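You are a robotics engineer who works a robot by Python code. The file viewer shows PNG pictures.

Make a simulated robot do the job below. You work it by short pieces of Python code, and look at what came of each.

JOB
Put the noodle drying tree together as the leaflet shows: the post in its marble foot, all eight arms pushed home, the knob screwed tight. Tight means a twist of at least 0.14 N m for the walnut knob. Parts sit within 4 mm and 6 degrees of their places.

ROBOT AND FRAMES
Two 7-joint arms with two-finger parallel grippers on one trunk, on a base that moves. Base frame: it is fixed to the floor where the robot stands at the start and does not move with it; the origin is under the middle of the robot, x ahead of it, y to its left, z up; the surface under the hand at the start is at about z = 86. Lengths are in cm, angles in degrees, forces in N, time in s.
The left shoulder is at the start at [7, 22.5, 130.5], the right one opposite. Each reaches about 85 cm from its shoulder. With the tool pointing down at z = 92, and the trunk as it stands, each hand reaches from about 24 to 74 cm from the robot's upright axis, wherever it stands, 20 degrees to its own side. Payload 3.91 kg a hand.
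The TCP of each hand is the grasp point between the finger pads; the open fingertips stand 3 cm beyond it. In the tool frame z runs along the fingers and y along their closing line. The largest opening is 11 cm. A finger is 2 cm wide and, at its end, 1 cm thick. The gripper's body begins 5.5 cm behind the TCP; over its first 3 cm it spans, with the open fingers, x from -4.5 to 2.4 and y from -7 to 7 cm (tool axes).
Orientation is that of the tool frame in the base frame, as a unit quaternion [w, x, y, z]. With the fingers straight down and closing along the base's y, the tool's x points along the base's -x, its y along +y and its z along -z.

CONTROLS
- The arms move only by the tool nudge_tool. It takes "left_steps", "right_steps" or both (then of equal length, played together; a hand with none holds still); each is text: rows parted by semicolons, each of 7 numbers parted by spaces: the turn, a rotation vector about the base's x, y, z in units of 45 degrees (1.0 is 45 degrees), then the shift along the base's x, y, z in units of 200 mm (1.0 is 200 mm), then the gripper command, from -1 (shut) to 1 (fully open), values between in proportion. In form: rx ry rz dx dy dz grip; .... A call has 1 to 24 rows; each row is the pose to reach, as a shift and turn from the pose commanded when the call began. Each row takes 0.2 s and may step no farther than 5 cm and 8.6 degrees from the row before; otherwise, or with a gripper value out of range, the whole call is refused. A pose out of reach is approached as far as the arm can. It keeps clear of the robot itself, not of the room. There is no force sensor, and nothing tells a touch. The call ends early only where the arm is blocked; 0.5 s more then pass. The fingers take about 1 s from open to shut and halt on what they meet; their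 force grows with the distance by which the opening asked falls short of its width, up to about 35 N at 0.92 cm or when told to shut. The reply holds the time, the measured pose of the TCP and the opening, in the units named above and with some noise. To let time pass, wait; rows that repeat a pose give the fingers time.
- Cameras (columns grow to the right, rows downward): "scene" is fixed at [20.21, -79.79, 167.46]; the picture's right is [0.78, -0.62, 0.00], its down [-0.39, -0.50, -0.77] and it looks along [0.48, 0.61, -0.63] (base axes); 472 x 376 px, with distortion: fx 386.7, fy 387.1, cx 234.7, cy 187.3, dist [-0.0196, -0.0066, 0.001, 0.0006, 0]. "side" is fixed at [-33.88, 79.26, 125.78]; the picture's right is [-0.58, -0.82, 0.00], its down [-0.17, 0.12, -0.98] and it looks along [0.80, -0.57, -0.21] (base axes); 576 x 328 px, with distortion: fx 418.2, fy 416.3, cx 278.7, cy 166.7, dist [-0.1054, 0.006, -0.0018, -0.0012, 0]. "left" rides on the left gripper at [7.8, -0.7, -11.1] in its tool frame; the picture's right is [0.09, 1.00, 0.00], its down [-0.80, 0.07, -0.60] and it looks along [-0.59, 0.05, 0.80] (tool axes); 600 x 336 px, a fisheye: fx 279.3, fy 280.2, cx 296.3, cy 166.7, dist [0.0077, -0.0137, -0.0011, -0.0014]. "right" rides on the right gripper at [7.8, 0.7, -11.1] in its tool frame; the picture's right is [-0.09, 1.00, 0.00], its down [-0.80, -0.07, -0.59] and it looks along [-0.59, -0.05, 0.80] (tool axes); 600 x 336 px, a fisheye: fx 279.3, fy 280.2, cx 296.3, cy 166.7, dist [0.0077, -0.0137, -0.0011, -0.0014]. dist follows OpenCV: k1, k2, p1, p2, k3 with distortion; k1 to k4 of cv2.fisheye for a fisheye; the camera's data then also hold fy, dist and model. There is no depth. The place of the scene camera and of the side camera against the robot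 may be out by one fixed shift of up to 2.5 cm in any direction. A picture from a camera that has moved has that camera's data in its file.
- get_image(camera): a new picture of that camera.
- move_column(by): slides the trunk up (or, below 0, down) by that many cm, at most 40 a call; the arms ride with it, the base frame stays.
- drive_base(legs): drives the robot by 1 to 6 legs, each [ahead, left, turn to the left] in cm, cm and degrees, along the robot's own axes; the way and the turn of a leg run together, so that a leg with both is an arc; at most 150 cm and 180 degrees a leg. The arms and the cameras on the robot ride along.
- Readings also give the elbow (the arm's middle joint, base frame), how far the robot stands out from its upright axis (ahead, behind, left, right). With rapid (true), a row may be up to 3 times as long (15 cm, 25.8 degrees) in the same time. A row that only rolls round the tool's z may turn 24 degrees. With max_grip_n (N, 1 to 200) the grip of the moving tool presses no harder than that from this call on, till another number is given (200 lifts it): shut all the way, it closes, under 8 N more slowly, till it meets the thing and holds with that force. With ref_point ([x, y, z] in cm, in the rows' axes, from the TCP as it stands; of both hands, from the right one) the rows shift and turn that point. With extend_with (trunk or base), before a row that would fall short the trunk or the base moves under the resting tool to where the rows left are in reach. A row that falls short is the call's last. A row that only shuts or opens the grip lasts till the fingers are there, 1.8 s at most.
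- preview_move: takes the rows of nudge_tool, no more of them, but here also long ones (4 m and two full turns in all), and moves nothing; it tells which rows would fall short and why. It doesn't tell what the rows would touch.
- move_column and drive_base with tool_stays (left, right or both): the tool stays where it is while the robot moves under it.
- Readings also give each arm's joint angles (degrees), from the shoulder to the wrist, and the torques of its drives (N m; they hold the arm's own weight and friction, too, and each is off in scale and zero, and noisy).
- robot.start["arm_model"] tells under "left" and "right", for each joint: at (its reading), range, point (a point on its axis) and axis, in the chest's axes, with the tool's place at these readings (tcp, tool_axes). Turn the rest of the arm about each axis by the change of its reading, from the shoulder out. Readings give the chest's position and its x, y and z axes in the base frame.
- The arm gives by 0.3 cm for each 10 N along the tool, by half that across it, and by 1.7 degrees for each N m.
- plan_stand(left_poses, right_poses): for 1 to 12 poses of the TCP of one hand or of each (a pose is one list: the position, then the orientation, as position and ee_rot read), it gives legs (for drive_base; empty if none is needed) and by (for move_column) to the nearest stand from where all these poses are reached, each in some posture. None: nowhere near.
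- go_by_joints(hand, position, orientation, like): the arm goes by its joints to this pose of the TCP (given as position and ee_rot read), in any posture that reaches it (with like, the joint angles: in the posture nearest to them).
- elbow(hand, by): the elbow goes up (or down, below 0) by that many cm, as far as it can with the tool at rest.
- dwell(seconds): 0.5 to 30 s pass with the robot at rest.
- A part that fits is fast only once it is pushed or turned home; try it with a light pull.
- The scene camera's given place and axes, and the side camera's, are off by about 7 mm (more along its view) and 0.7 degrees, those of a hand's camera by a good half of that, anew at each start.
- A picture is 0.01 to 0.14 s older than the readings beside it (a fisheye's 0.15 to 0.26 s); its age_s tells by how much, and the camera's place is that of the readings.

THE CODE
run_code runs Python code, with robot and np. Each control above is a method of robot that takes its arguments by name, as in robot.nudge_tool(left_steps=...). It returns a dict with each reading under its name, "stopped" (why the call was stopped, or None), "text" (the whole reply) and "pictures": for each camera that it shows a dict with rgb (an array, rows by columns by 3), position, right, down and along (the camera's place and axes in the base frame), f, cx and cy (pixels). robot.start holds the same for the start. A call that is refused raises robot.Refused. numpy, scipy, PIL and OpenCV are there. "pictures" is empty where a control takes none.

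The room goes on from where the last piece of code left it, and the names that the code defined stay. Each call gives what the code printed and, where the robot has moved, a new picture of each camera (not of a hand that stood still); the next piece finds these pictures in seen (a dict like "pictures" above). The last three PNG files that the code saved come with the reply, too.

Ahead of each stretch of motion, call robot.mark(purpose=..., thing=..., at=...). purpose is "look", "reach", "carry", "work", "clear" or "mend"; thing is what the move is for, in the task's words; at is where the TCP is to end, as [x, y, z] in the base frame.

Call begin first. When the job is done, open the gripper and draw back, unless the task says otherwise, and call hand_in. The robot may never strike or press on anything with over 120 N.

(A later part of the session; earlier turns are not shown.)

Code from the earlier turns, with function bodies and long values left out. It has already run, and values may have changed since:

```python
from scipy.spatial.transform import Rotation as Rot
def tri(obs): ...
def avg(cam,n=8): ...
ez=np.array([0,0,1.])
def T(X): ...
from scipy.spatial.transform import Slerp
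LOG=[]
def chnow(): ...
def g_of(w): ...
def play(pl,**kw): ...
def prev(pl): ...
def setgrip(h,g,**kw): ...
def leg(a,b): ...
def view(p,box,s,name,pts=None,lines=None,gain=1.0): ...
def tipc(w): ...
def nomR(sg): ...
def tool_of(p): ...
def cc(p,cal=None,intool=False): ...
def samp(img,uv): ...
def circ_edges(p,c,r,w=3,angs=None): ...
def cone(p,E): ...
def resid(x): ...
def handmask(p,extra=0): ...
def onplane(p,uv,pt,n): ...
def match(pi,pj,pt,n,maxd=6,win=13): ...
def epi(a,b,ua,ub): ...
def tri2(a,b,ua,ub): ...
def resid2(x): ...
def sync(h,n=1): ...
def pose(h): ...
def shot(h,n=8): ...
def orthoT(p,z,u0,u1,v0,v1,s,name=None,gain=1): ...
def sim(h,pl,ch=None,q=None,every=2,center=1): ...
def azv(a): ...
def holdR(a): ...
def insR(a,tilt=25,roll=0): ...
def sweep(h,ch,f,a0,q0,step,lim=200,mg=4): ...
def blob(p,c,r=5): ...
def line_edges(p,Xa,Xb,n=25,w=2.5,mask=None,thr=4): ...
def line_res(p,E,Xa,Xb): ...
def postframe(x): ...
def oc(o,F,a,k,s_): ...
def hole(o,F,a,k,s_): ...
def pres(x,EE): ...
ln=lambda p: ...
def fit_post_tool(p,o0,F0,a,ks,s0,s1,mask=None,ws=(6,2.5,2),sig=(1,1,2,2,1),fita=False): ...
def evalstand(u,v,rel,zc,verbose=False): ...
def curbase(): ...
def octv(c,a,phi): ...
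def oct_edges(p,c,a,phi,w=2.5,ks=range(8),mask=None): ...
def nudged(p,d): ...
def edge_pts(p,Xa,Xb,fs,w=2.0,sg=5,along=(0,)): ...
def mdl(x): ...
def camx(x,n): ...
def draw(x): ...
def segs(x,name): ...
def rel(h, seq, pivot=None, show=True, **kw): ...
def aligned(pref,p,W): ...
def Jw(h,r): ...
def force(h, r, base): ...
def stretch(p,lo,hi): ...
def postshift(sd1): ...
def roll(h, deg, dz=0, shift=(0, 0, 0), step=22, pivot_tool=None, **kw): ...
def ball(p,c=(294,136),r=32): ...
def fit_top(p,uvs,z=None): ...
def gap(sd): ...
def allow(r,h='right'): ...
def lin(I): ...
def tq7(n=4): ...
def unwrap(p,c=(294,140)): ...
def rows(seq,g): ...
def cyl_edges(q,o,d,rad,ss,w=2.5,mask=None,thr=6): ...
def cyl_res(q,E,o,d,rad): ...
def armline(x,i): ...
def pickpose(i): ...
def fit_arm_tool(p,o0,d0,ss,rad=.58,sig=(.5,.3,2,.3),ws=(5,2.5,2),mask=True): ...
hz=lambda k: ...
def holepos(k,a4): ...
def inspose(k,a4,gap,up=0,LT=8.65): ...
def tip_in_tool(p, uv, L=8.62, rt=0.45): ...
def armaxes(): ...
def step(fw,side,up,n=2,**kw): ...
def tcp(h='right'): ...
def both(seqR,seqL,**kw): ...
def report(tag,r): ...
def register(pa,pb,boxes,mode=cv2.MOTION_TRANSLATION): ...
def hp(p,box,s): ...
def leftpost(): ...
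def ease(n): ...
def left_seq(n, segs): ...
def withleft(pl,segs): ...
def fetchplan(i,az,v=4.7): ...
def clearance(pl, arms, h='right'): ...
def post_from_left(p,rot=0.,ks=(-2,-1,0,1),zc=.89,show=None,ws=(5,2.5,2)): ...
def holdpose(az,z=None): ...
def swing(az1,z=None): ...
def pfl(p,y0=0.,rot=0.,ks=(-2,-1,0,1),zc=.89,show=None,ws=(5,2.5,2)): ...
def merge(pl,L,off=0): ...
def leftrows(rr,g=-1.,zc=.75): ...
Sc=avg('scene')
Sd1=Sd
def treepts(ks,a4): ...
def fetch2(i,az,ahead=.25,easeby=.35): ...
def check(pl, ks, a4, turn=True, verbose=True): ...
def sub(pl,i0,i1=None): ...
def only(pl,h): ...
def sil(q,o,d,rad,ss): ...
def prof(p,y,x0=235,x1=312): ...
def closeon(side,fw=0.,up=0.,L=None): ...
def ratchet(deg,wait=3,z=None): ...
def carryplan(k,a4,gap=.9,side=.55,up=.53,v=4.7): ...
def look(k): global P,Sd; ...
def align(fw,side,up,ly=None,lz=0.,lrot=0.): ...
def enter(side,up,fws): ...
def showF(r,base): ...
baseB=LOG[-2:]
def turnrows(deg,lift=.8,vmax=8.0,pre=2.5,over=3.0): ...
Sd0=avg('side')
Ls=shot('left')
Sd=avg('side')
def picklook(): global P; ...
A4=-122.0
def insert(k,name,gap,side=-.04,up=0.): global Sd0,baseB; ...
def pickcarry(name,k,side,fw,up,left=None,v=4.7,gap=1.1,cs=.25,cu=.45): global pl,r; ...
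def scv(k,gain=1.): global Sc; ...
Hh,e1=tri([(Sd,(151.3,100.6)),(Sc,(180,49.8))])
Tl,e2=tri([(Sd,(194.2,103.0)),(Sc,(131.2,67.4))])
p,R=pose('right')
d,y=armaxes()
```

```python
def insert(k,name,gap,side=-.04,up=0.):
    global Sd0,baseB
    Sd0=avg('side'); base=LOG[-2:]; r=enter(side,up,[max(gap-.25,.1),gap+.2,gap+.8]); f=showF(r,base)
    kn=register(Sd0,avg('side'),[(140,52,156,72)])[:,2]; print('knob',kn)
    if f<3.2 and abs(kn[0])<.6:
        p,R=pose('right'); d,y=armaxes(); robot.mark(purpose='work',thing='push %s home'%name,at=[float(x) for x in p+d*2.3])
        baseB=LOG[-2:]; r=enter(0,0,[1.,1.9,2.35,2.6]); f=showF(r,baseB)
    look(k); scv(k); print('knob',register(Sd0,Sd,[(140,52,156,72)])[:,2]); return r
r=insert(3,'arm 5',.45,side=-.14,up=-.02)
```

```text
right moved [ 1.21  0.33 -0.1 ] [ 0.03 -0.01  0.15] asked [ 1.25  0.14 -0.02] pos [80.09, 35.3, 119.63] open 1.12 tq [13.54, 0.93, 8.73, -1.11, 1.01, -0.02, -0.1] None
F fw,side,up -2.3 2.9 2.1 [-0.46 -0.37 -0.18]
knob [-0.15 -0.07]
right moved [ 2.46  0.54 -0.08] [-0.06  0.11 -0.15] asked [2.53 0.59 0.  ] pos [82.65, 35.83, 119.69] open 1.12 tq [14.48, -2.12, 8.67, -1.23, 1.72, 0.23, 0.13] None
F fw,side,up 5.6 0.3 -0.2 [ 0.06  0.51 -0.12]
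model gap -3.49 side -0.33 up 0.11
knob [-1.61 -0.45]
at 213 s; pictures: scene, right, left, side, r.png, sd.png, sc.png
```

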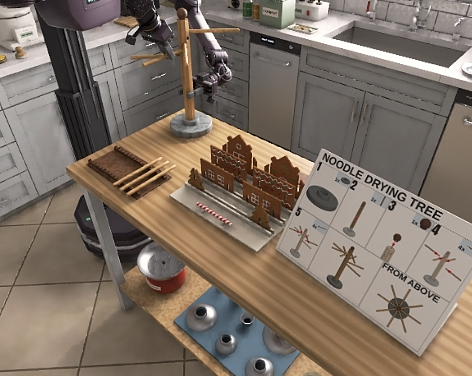

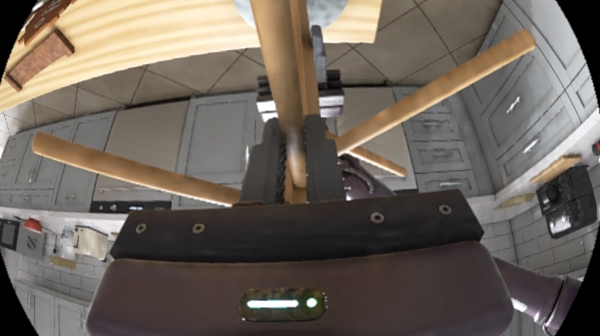

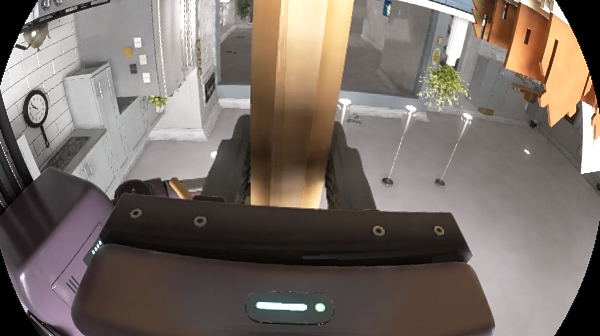

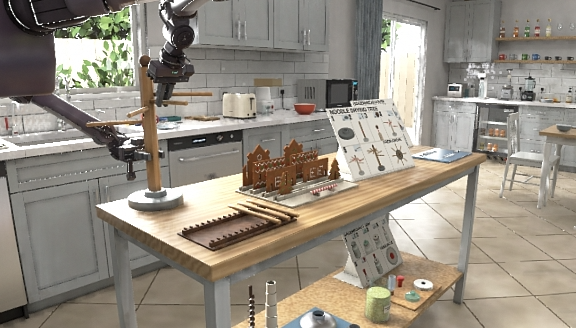

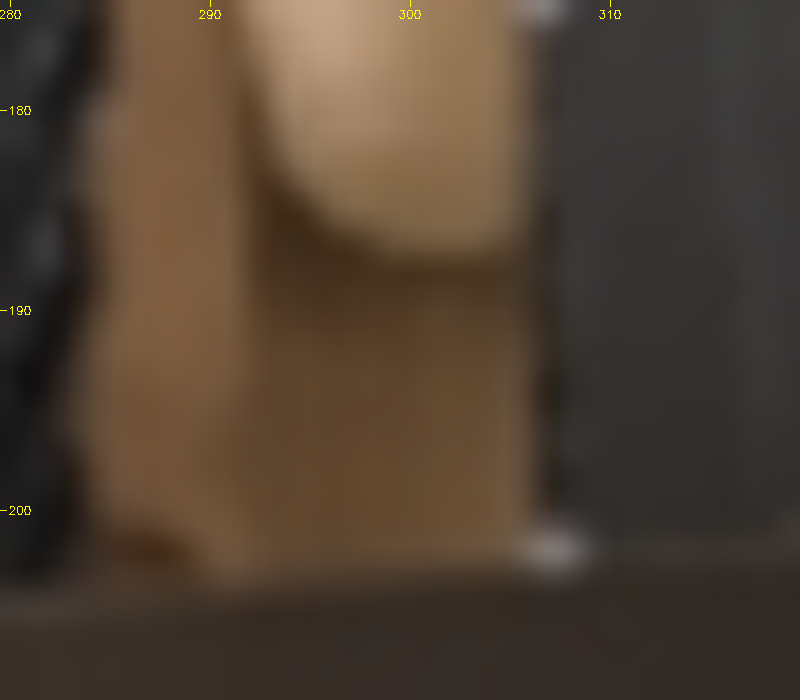

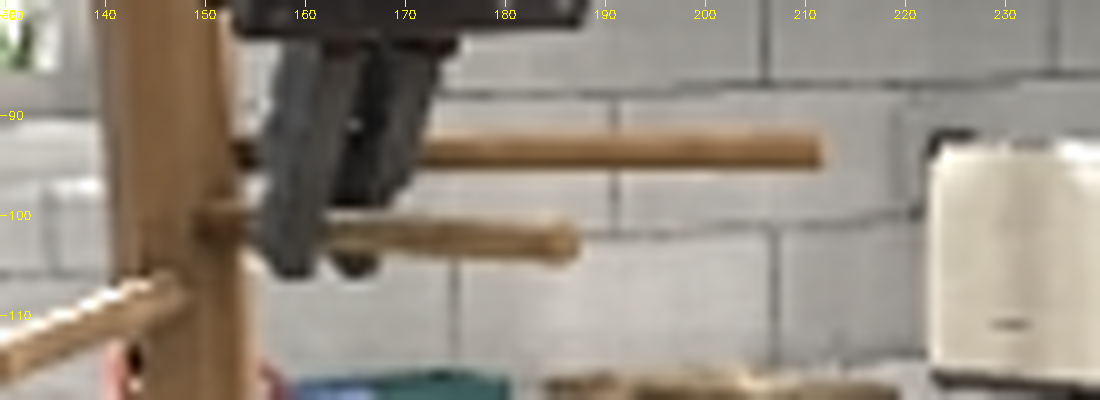

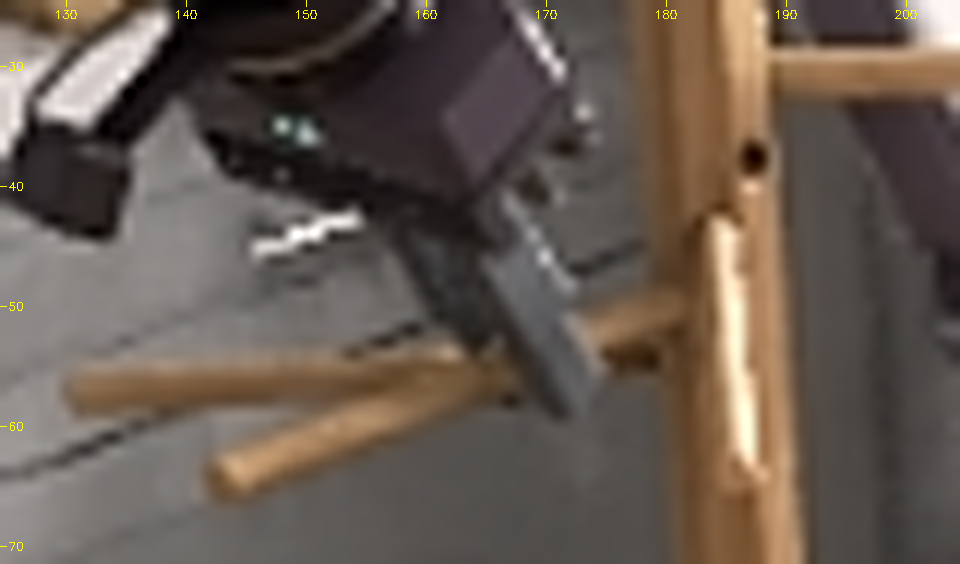

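```python
done=[6,0,2,4,3]
plR=fetch2(5,193,ahead=.15,easeby=.55); print(len(plR[1]['right']))
pl=merge(plR,leftrows(turnrows(90,.9),zc=.68),off=8); o=check(pl,done,A4); pv=prev(pl)
for p_,R_,g_ in plR[1]['right']: print(T(p_).round(1),end=' ')
```

```text
16
row a4 handgap  Rlinks e  Llinks e
[[   0.  -122.    -0.4   13.9    0.    10.9    0. ]
 [   1.  -122.     0.4   13.9    0.    10.9    0. ]
 [   2.  -122.     1.1   16.4    0.    10.9    0. ]
 [   3.  -122.     2.6   18.1    0.    10.9    0. ]
 [   4.  -122.     2.5   18.5    0.    10.9    0. ]
 [   5.  -122.     3.1   20.     0.    10.9    0. ]
 [   6.  -122.     5.8   22.4    0.    10.9    0. ]
 [   7.  -122.     7.4   21.8    0.    10.9    0. ]
 [   8.  -119.5    9.6   20.7    0.    11.7    0. ]
 [   9.  -115.    11.1   20.4    0.    13.2    0. ]
 [  10.  -107.5   13.3   21.4    0.    14.2    0. ]
 [  11.  -100.1   16.7   23.7    0.    14.2    0. ]
 [  12.   -92.6   19.    26.8    0.    14.1    0. ]
 [  13.   -85.1   20.4   28.     0.    14.     0. ]
 [  14.   -77.6   19.9   26.2    0.    14.     0. ]
 [  15.   -70.1   19.6   25.     0.    13.9    0. ]
 [  16.   -62.7   20.    25.2    0.    13.9    0. ]
 [  17.   -55.2   20.7   25.8    0.    13.8    0. ]
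 [  18.   -47.7   21.7   27.     0.    13.7    0. ]
 [  19.   -40.2   23.    28.5    0.    13.7    0. ]
 [  20.   -32.7   24.4   30.2    0.    13.6    0. ]
 [  21.   -29.    25.2   31.1    0.    13.6    0. ]
 [  22.   -32.    24.6   30.4    0.    13.8    0. ]
 [  23.   -32.    24.6   30.4    0.    14.3    0. ]]
{'left': array([  1.,  15., -61.,  88.,  49.,   4.,  16.]), 'right': array([ 61.,  54., -97.,  62., -44.,  24.,  26.])}
24 rows; every row is in reach
[ 39.  -14.6 119.6] [ 39.  -14.6 119.6] [ 38.4 -14.6 122.1] [ 34.7 -14.6 123.8] [ 30.1 -14.7 123.6] [ 25.5 -14.7 123.4] [ 20.9 -14.7 123.2] [ 18.4 -15.9 119.9] [ 17.  -17.4 115.8] [ 15.7 -18.9 111.7] [ 14.4 -20.4 107.6] [ 13.  -21.9 103.4] [ 11.7 -23.4  99.3] [ 11.5 -24.5  95. ] [ 13.2 -24.5  91.8] [ 14.  -24.5  90.1]
at 213 s; pictures: scene, side
```

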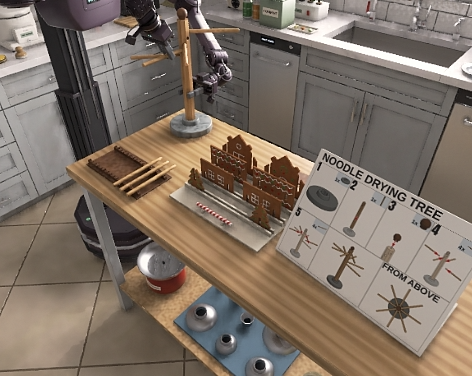

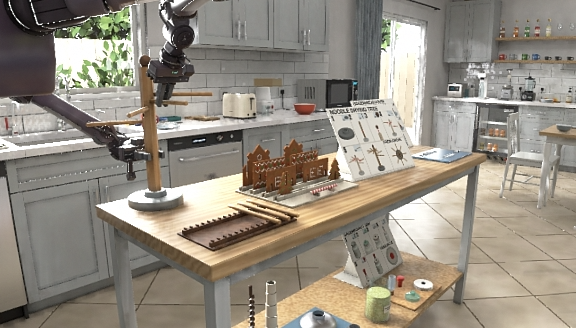

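```python
def go_fetch(pl,old,new,i):
    global r,Ls,Sd
    robot.mark(purpose='clear',thing=old,at=[float(x) for x in pl[1]['right'][1][0]])
    r=play(only(sub(pl,0,2),'right'))
    robot.mark(purpose='reach',thing=new+' (left hand turns the tree)',at=[float(x) for x in pl[1]['right'][-1][0]])
    r=play(sub(pl,2))
    Ls=shot('left'); print(pfl(Ls,0,zc=.7)); print(leftpost()[:2], r['left_joint torques'])
    Sd=avg('side'); print('knob',register(Sd1,Sd,[(140,52,156,72)])[:,2])
    picklook(); pk,Rk=pickpose(i); print(tcp('right')-pk)
go_fetch(pl,'arm 5','arm 6',5)
```

```text
right T [ 38.88 -14.68 119.5 ] err [-0.08 -0.1  -0.15] [ 0.12 -0.03 -0.02] open 2.7 q [ 104.8   49.1 -102.2  112.8  -57.5   13.9   80.6] elb [ -0.48  -3.97 145.35]
right T [ 14.26 -24.71  90.08] err [ 0.28 -0.14 -0.05] [ 0.31 -0.03  0.22] open 2.7 q [  72.8   53.8 -118.4   66.3  -30.4   29.7   37. ] elb [ -2.71  -2.41 133.52]
left T [ 46.97 -13.58 101.47] err [-0.24 -0.14  0.09] [ 0.01  0.27 -0.31] open 3.77 q [  6.2  17.8 -68.2  88.2  54.5  -0.3  20. ] elb [ 66.49  30.74 111.15]
fit [0.07 0.03 0.07 0.65 0.37 0.  ] [24, 25, 20, 22] 0.15246689768743998
(array([ 89.97,  37.62, 101.48]), np.float64(103.0187685927967), array([ 0.  , -0.03,  0.6 ]))
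(array([ 90.12,  37.26, 101.52]), np.float64(102.64965490424883)) [4.86, -3.58, 1.63, 6.79, -0.19, 0.21, 0.17]
knob [ 0.51 -0.07]
5 [(240, 9), (243, 11), (252, 41), (286, 15), (288, 16), (291, 16), (295, 30), (305, 24)] ref (249, 289)
60 [(265, 36), (294, 21), (297, 12)] ref (263, 297)
100 [(274, 27), (282, 15), (292, 20), (299, 25)] ref (273, 300)
[ 0.26 -0.02 -0.04]
at 220 s; pictures: scene, right, left, side, r.png
```

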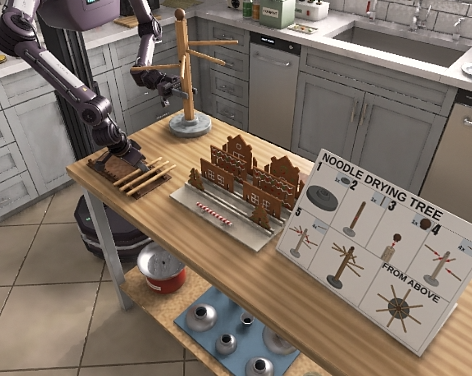

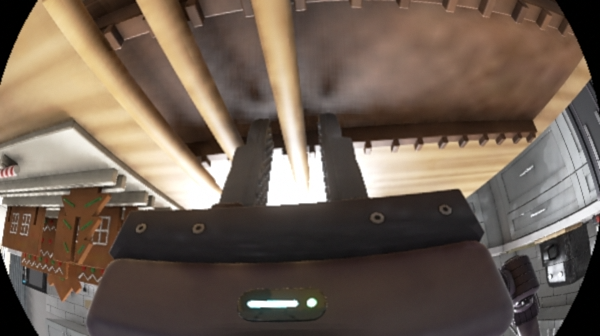

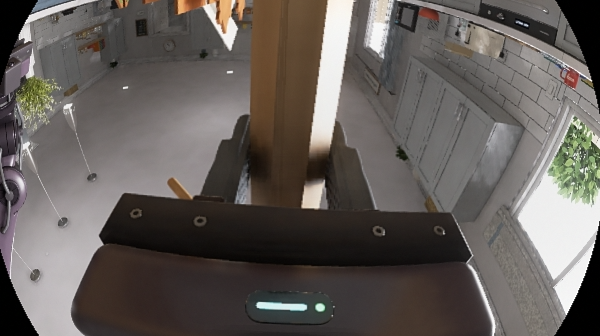

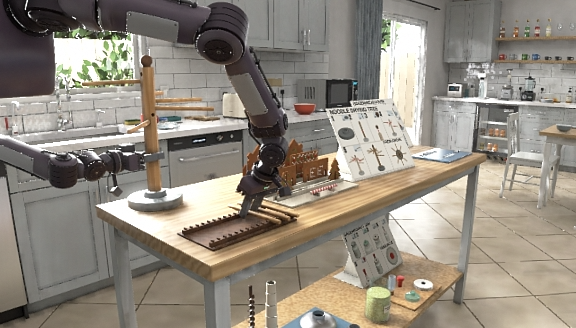

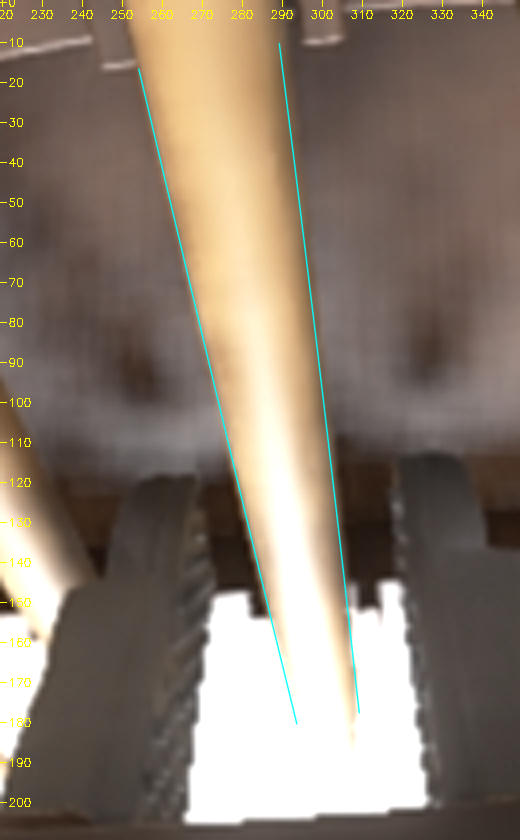

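```python
PCL=np.array([90.03,37.52])
def ratchet(deg,wait=4,z=None):
    p,R=pose('left'); p=tcp('left'); g_=g_of(5.8); c,az0,_=leftpost(); n=int(np.ceil(abs(deg)/8.0))+1
    w=np.ones(n); w[0]=.5; w[-1]=.5; f=np.cumsum(w)/w.sum(); c0=p+R[:,2]*.7; c1=np.r_[PCL,z or p[2]]
    R1=holdR(az0+deg); out=[(p,R,g_)]*wait
    for a in f:
        Rn=Slerp([0,1],Rot.from_matrix([R,R1]))([min(a,1)]).as_matrix()[0]; out.append((c0+(c1-c0)*a-Rn[:,2]*.7,Rn,g_))
    return (p,R),out
A4=-32.3; PC=np.array([90.45,37.65])
pickcarry('arm 6',1,.06,-.2,-.03,left=lambda:ratchet(-90),v=2.7,gap=1.1)
scv(1); Ls=shot('left'); print(pfl(Ls,0,zc=.7)); print(leftpost()[:2])
```

```text
right T [ 14.02 -24.57  90.16] err [-0.06  0.07  0.11] [ 0.08 -0.22 -0.01] open 1.11 q [  72.8   54.  -118.4   66.2  -30.5   29.9   36.8] elb [ -2.91  -2.15 133.34]
17 gaps [ 5.7 18.3  0.  14.1  0. ] ik 0.0
17 rows; every row is in reach
held arm gap 4.853067272697887
right T [ 34.6  -14.66 115.87] err [-0.17 -0.22 -0.08] [-0.31  0.31  0.06] open 1.11 q [ 101.9   56.5 -105.8  115.   -55.2   11.8   73.8] elb [ -3.64  -2.5  143.7 ]
left T [ 47.73 -14.29 101.15] err [ 0.02 -0.03 -0.36] [ 0.39 -0.09  0.27] open 5.77 q [ 53.6  26.6 -93.9  55.3 -12.7  70.5  39.9] elb [ 75.42  14.46 123.68]
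model gap 1.30 side 0.10 up 0.27
fit [-0.18  0.11 -0.27  0.22 -0.34 -0.  ] [25, 19, 18, 25] 0.1518650720671811
(array([ 89.86,  37.57, 101.15]), np.float64(12.58448475536769), array([ 0.  , -0.12,  0.87]))
(array([ 89.85,  37.45, 101.23]), np.float64(12.923762510790649))
at 225 s; pictures: scene, right, left, side, r.png, sd.png, sc.png
```

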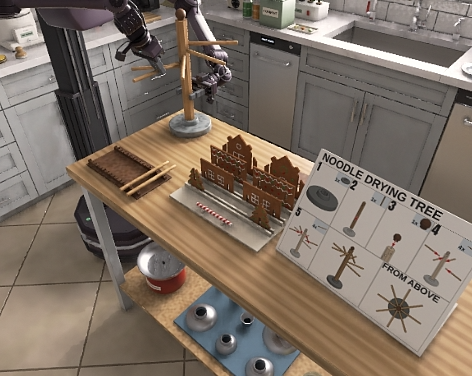

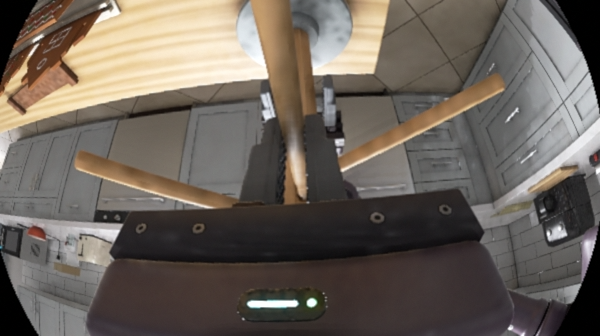

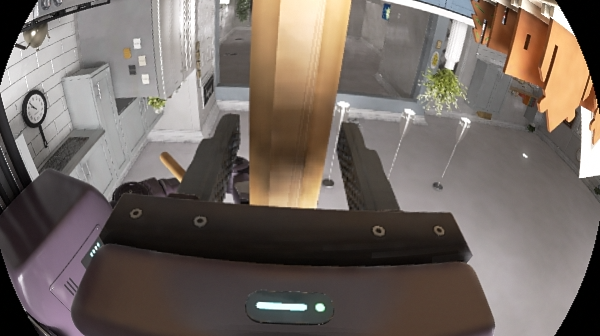

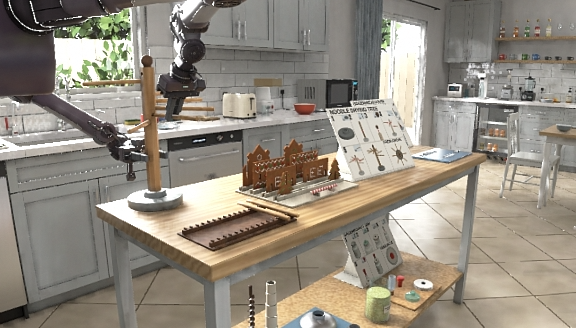

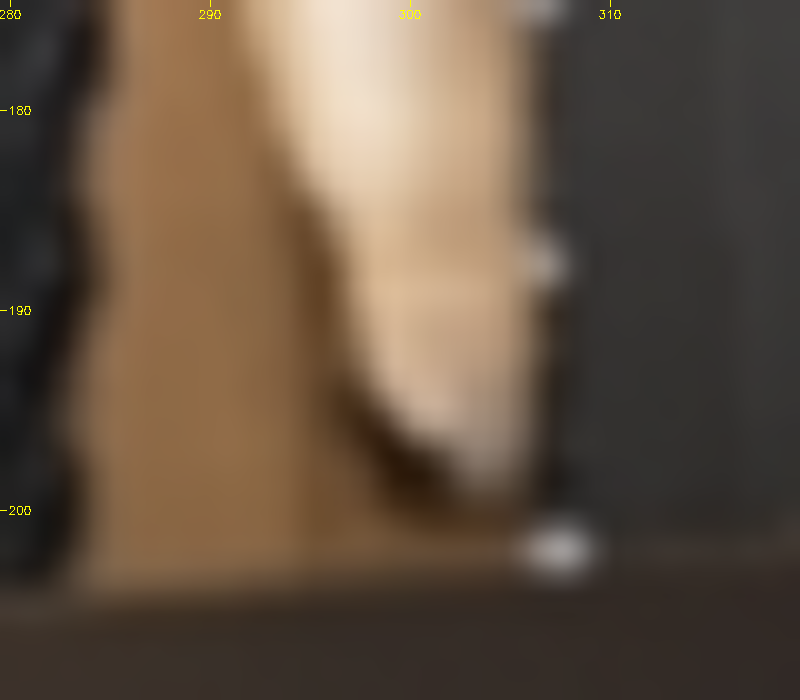

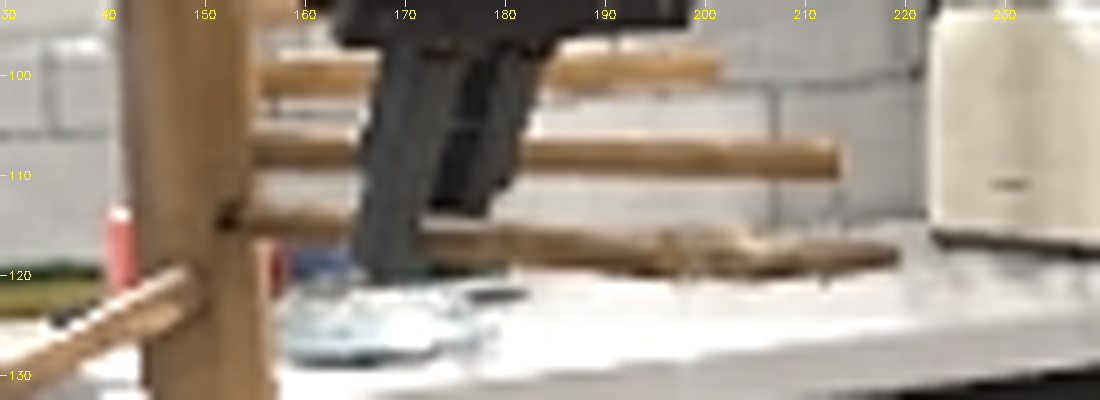

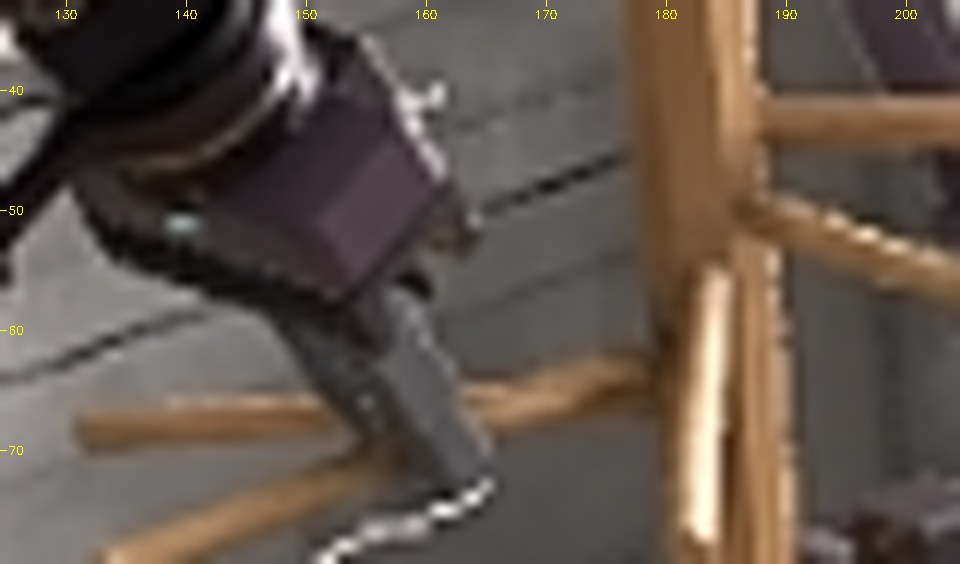

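```python
p,R=pose('right'); d,y=armaxes()
robot.mark(purpose='carry',thing='arm 6 into its hole',at=[float(x) for x in p+d*4.1-y*.15-ez*.1])
r=align(.75,-.15,-.1,-.09,.2); baseA=LOG[-1:]; look(1); Sc=avg('scene',12); view(Sc,(125,45,205,90),12,'sc.png')
```

```text
right T [ 35.32 -14.78 115.69] err [-0.04 -0.01 -0.08] [ 0.09 -0.13  0.02] open 1.11 q [ 101.5   55.1 -105.5  114.4  -55.    11.4   74.5] elb [ -2.89  -2.96 143.24]
left T [ 47.59 -14.11 101.13] err [ 0.04  0.11 -0.03] [ 0.09 -0.11 -0.46] open 3.76 q [ 53.8  26.2 -94.3  55.  -12.9  70.8  39.8] elb [ 75.24  13.91 123.59]
model gap 0.64 side -0.02 up 0.16
at 226 s; pictures: scene, right, left, side, r.png, sd.png, sc.png
```

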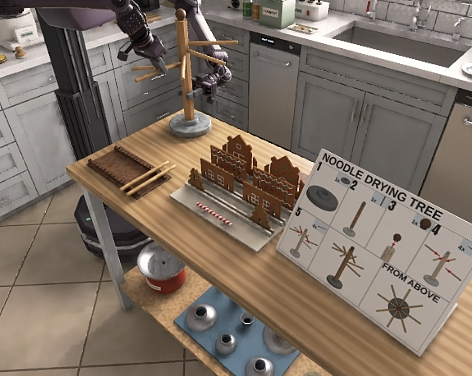

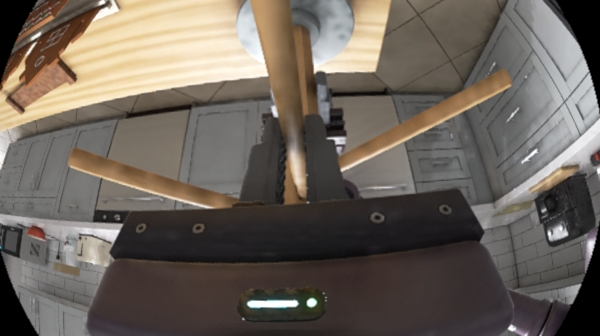

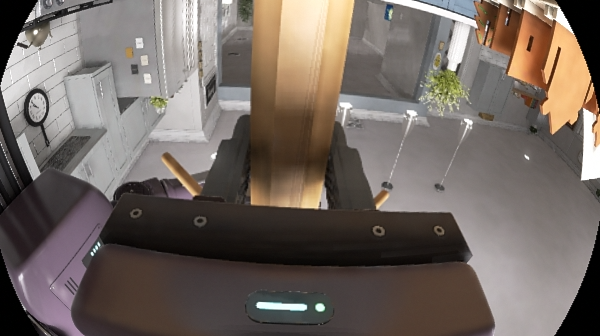

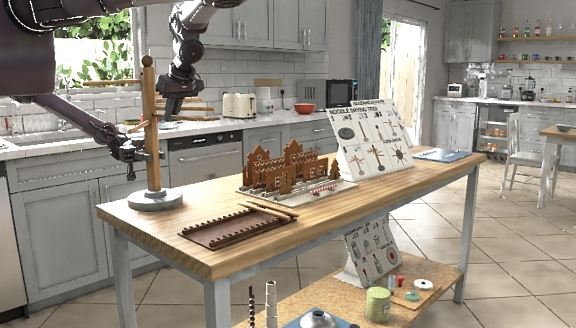

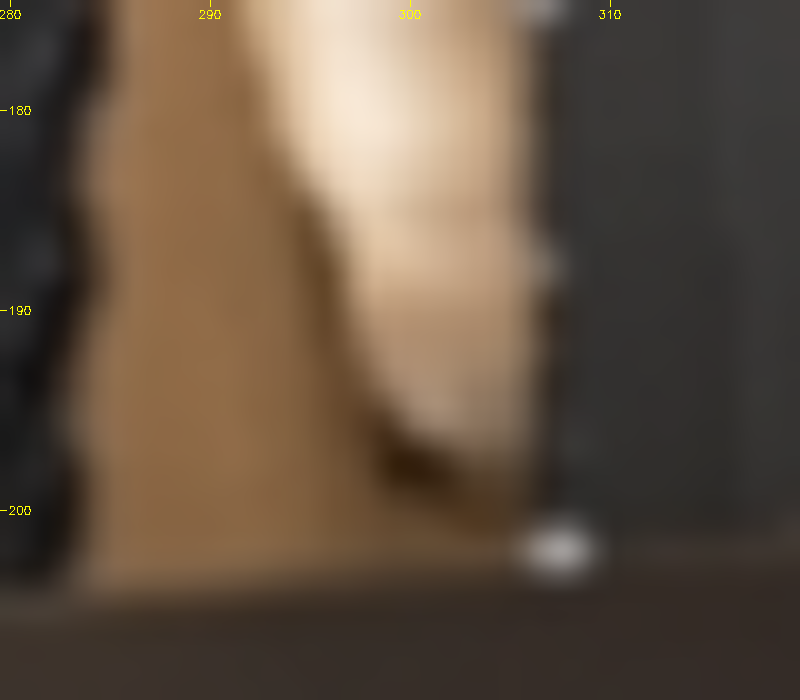

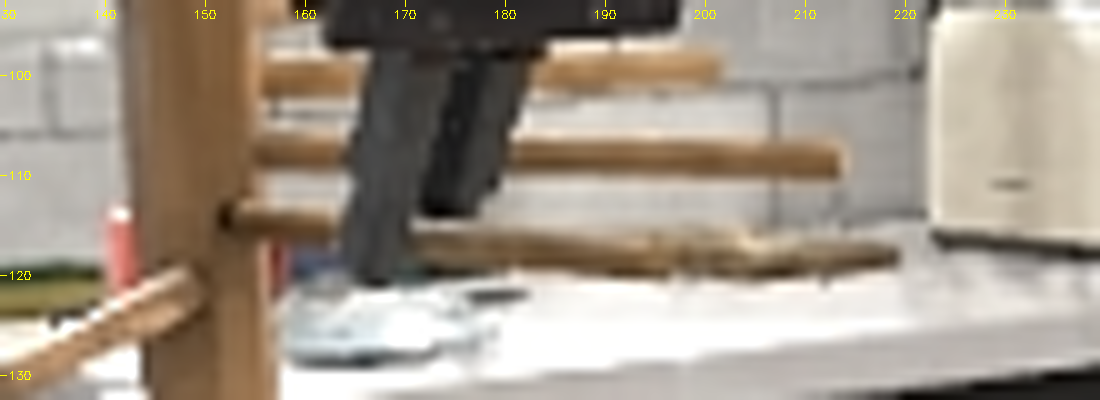

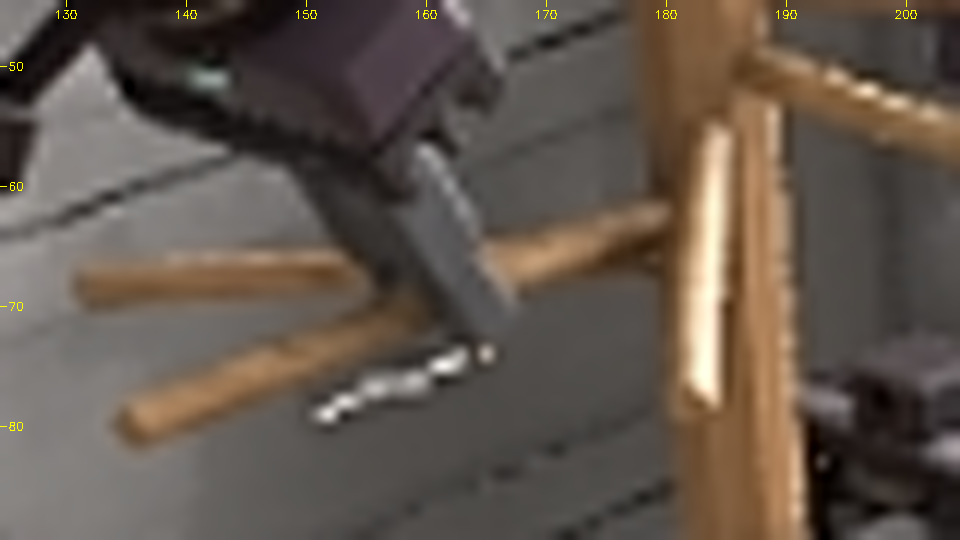

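```python
def scv(k,gain=1.):
    global Sc
    Sc=avg('scene',12); y0=int(round(55-(hz(k)-117.65)*3.)); view(Sc,(125,max(0,y0-22),205,y0+22),12,'sc.png',gain=gain)
r=insert(1,'arm 6',.45,side=-.05,up=.02)
```

```text
right moved [1.19 0.32 0.15] [-0.14  0.19 -0.18] asked [1.23 0.23 0.02] pos [79.81, 35.42, 115.75] open 1.11 tq [14.78, -0.03, 8.91, -0.05, 1.27, 0.29, -0.07] None
F fw,side,up 0.8 1.7 1.4 [-0.22 -0.03 -0.13]
knob [-0.23 -0.08]
right moved [2.39 0.66 0.02] [ 0.11 -0.02  0.02] asked [2.54 0.57 0.  ] pos [82.21, 35.84, 115.91] open 1.11 tq [13.95, -1.05, 8.62, -0.12, 1.9, 0.21, 0.03] None
F fw,side,up 4.3 -0.8 -2.5 [ 0.08 -0.06 -0.1 ]
model gap -3.06 side 0.05 up 0.32
knob [-0.98 -0.11]
at 228 s; pictures: scene, right, left, side, r.png, sd.png, sc.png
```

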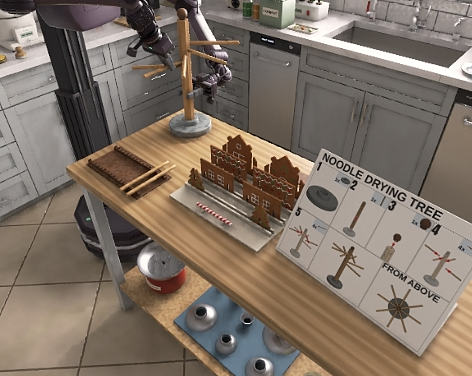

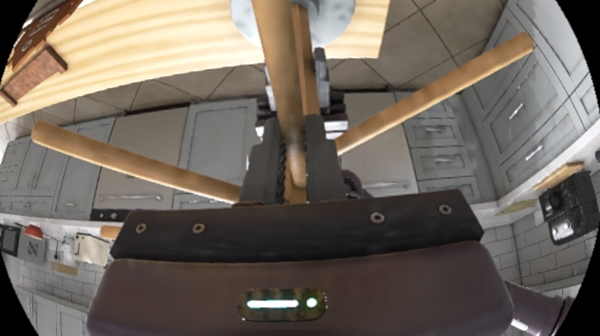

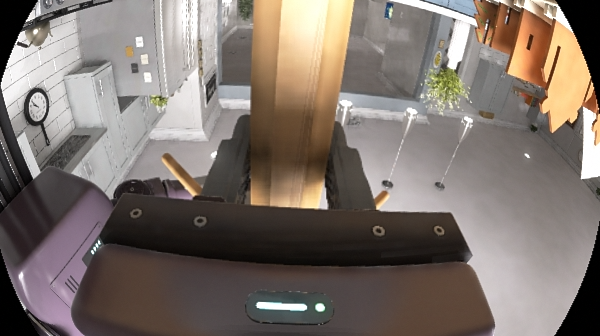

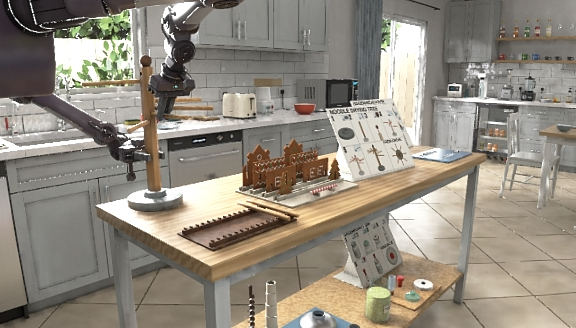

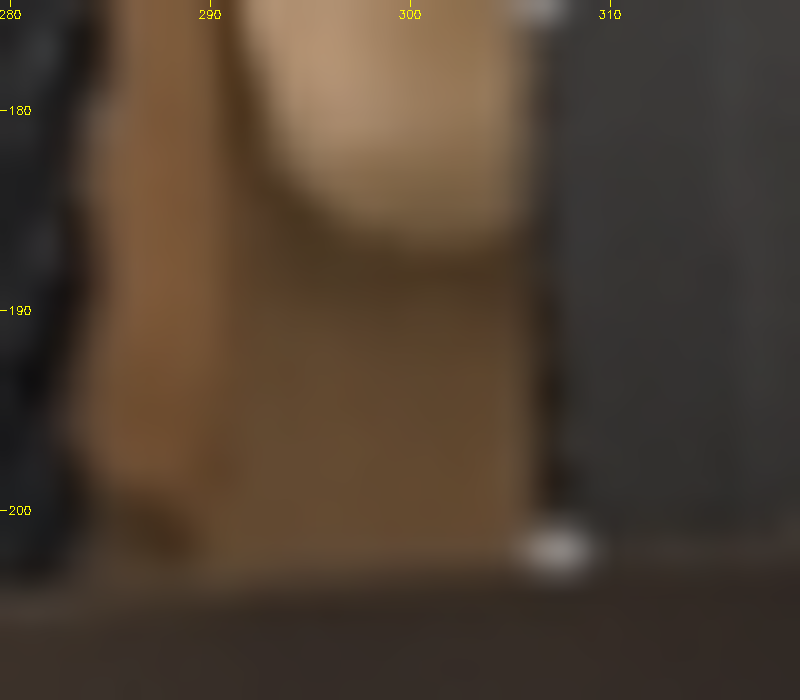

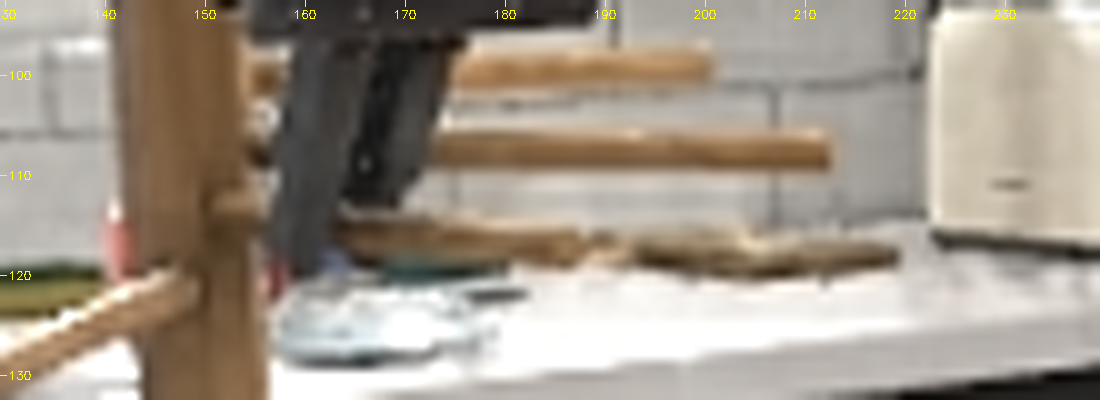

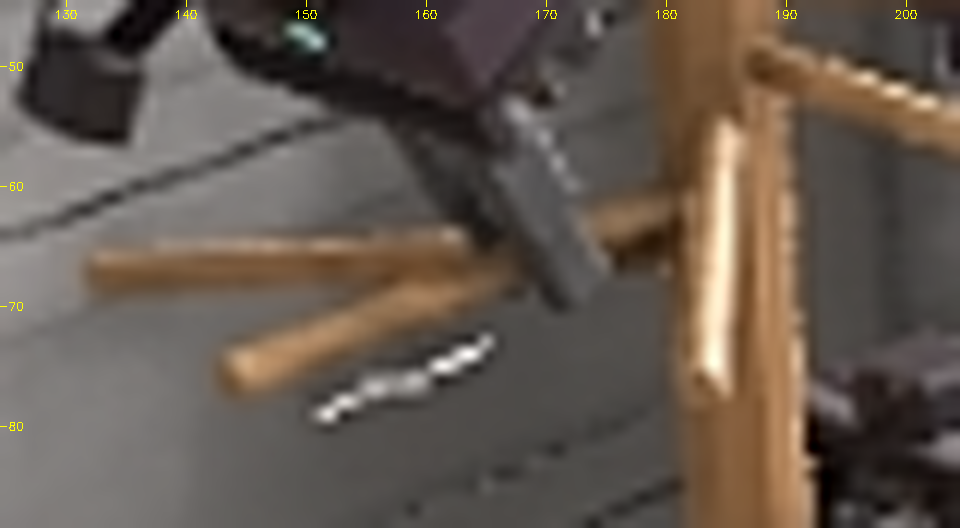

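```python
done=[6,0,2,4,3,1]; A4=-32.4
plR=fetch2(6,192.6,ahead=.15,easeby=.45)
pl=merge(plR,leftrows(turnrows(90,.9),zc=.68),off=8); o=check(pl,done,A4,verbose=False); print(len(o),o[:,2].round(1),o[:,3:].min(0).round(1),o[:,[4,6]].max(0)); pv=prev(pl)
if 'every row is in reach' in pv['text'] and o[2:,2].min()>1 and o[8:,2].min()>6 and o[:,5].min()>10:
    go_fetch(pl,'arm 6','arm 7',6)
```

```text
24 [-0.1  0.7  1.4  2.9  2.7  3.2  5.6  7.3  9.  11.4 13.  15.7 19.1 19.9 18.9 18.5 18.4 18.9 19.9 21.2 22.7 23.6 22.9 22.9] [14.2  0.  14.7  0. ] [0. 0.]
24 rows; every row is in reach
right T [ 38.75 -14.54 115.88] err [ 0.04 -0.02 -0.01] [ 0.02  0.02 -0.01] open 2.71 q [ 101.8   48.9 -105.3  112.5  -53.8   10.5   79.2] elb [ -0.39  -4.61 143.65]
right T [ 13.87 -28.06  89.97] err [-0.13 -0.08 -0.16] [0.26 0.08 0.13] open 2.71 q [  72.2   47.6 -118.7   55.2  -31.5   35.4   36.4] elb [ -0.04  -3.95 132.08]
left T [ 46.93 -13.48 101.2 ] err [-0.22  0.07  0.01] [0.37 0.61 0.  ] open 3.76 q [  5.7  18.2 -68.   89.   54.2  -0.8  20.5] elb [ 66.64  31.12 111.07]
fit [0.01 0.03 0.1  0.85 0.29 0.  ] [25, 25, 23, 23] 0.1448688572784371
(array([ 89.92,  37.65, 101.2 ]), np.float64(102.72836729453824), array([ 0.  , -0.02,  0.65]))
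(array([ 90.05,  37.43, 101.26]), np.float64(102.42561734851132)) [7.32, -3.12, 4.13, 7.92, 1.23, 1.02, -0.18]
knob [-0.25 -0.13]
5 [(242, 67), (247, 13), (278, 17), (282, 21), (288, 23), (297, 30), (300, 21)] ref (249, 289)
60 [(257, 53), (261, 10), (281, 11), (287, 19)] ref (263, 297)
100 [(250, 10), (267, 60), (277, 13), (287, 14), (291, 30), (294, 22), (297, 21)] ref (273, 300)
[-0.14 -0.05 -0.21]
at 235 s; pictures: scene, right, left, side, r.png
```

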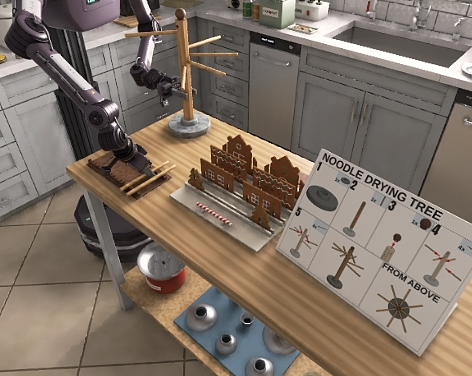

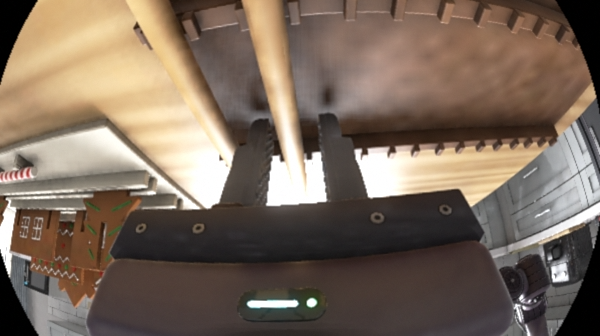

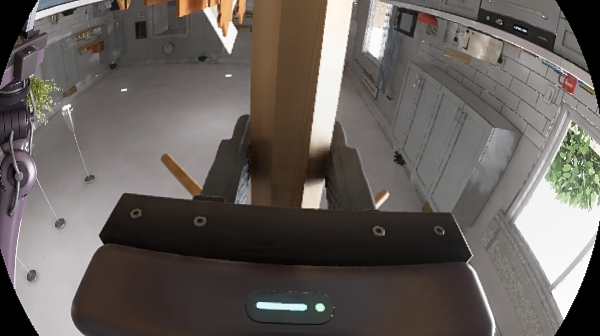

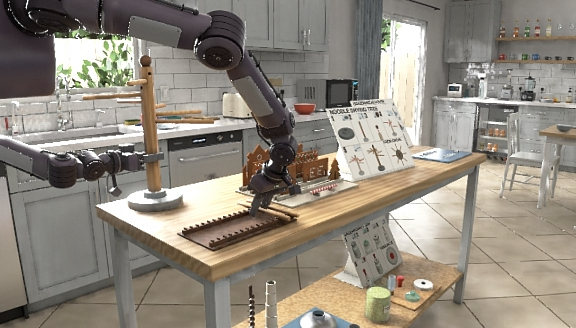

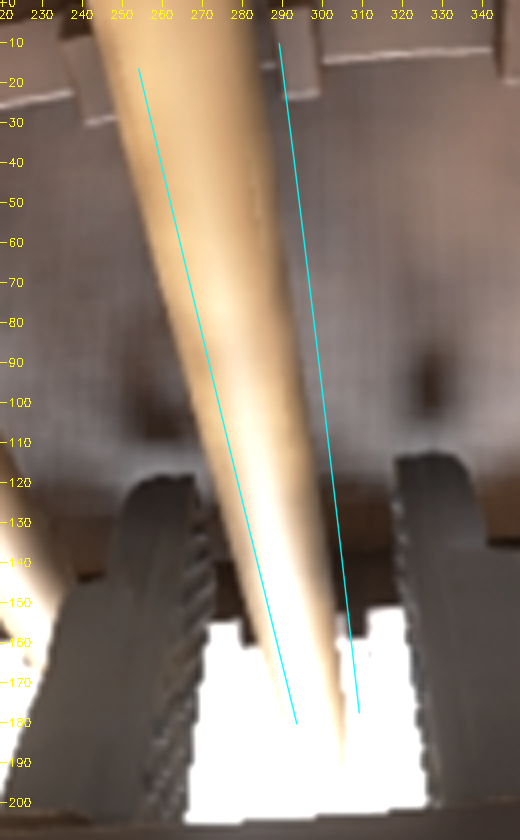

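```python
A4=57.4; PC=np.array([90.5,37.7]); PCL=np.array([89.93,37.55])
pickcarry('arm 7',7,-.23,.2,.2,left=lambda:ratchet(-90,z=101.4),v=3.3,gap=1.15,cs=.3,cu=.45)
scv(7); Ls=shot('left'); print(pfl(Ls,0,zc=.7)); print(leftpost()[:2])
```

```text
right T [ 14.12 -28.22  90.2 ] err [0.04 0.08 0.03] [ 0.13  0.01 -0.07] open 1.08 q [  72.6   47.3 -118.7   55.   -32.    35.6   36.5] elb [ -0.33  -4.04 132.36]
17 gaps [ 5.7 20.9  0.  11.6  0. ] ik 0.0
17 rows; every row is in reach
held arm gap 4.90649958205356
right T [ 34.95 -14.35 127.83] err [ 0.13 -0.01 -0.13] [-0.31 -0.26  0.1 ] open 1.08 q [115.2  56.  -98.1 115.6 -66.4  24.6  81.2] elb [ -3.6   -1.19 147.58]
left T [ 47.59 -14.15 101.42] err [-0.04  0.06  0.02] [-0.55 -0.12  0.34] open 5.77 q [ 53.8  27.  -93.5  56.4 -13.4  69.9  38.9] elb [ 75.57  14.29 123.39]
model gap 1.06 side 0.33 up 0.31
fit [0.72 0.12 1.07 3.93 1.01 0.  ] [6, 14, 8, 25] 0.2795063385026514
(array([ 90.76,  37.87, 101.41]), np.float64(13.787193216023415), array([ 0.01, -0.07, -0.21]))
(array([ 89.66,  37.53, 101.44]), np.float64(12.778589474530209))
at 240 s; pictures: scene, right, left, side, r.png, sd.png, sc.png
```

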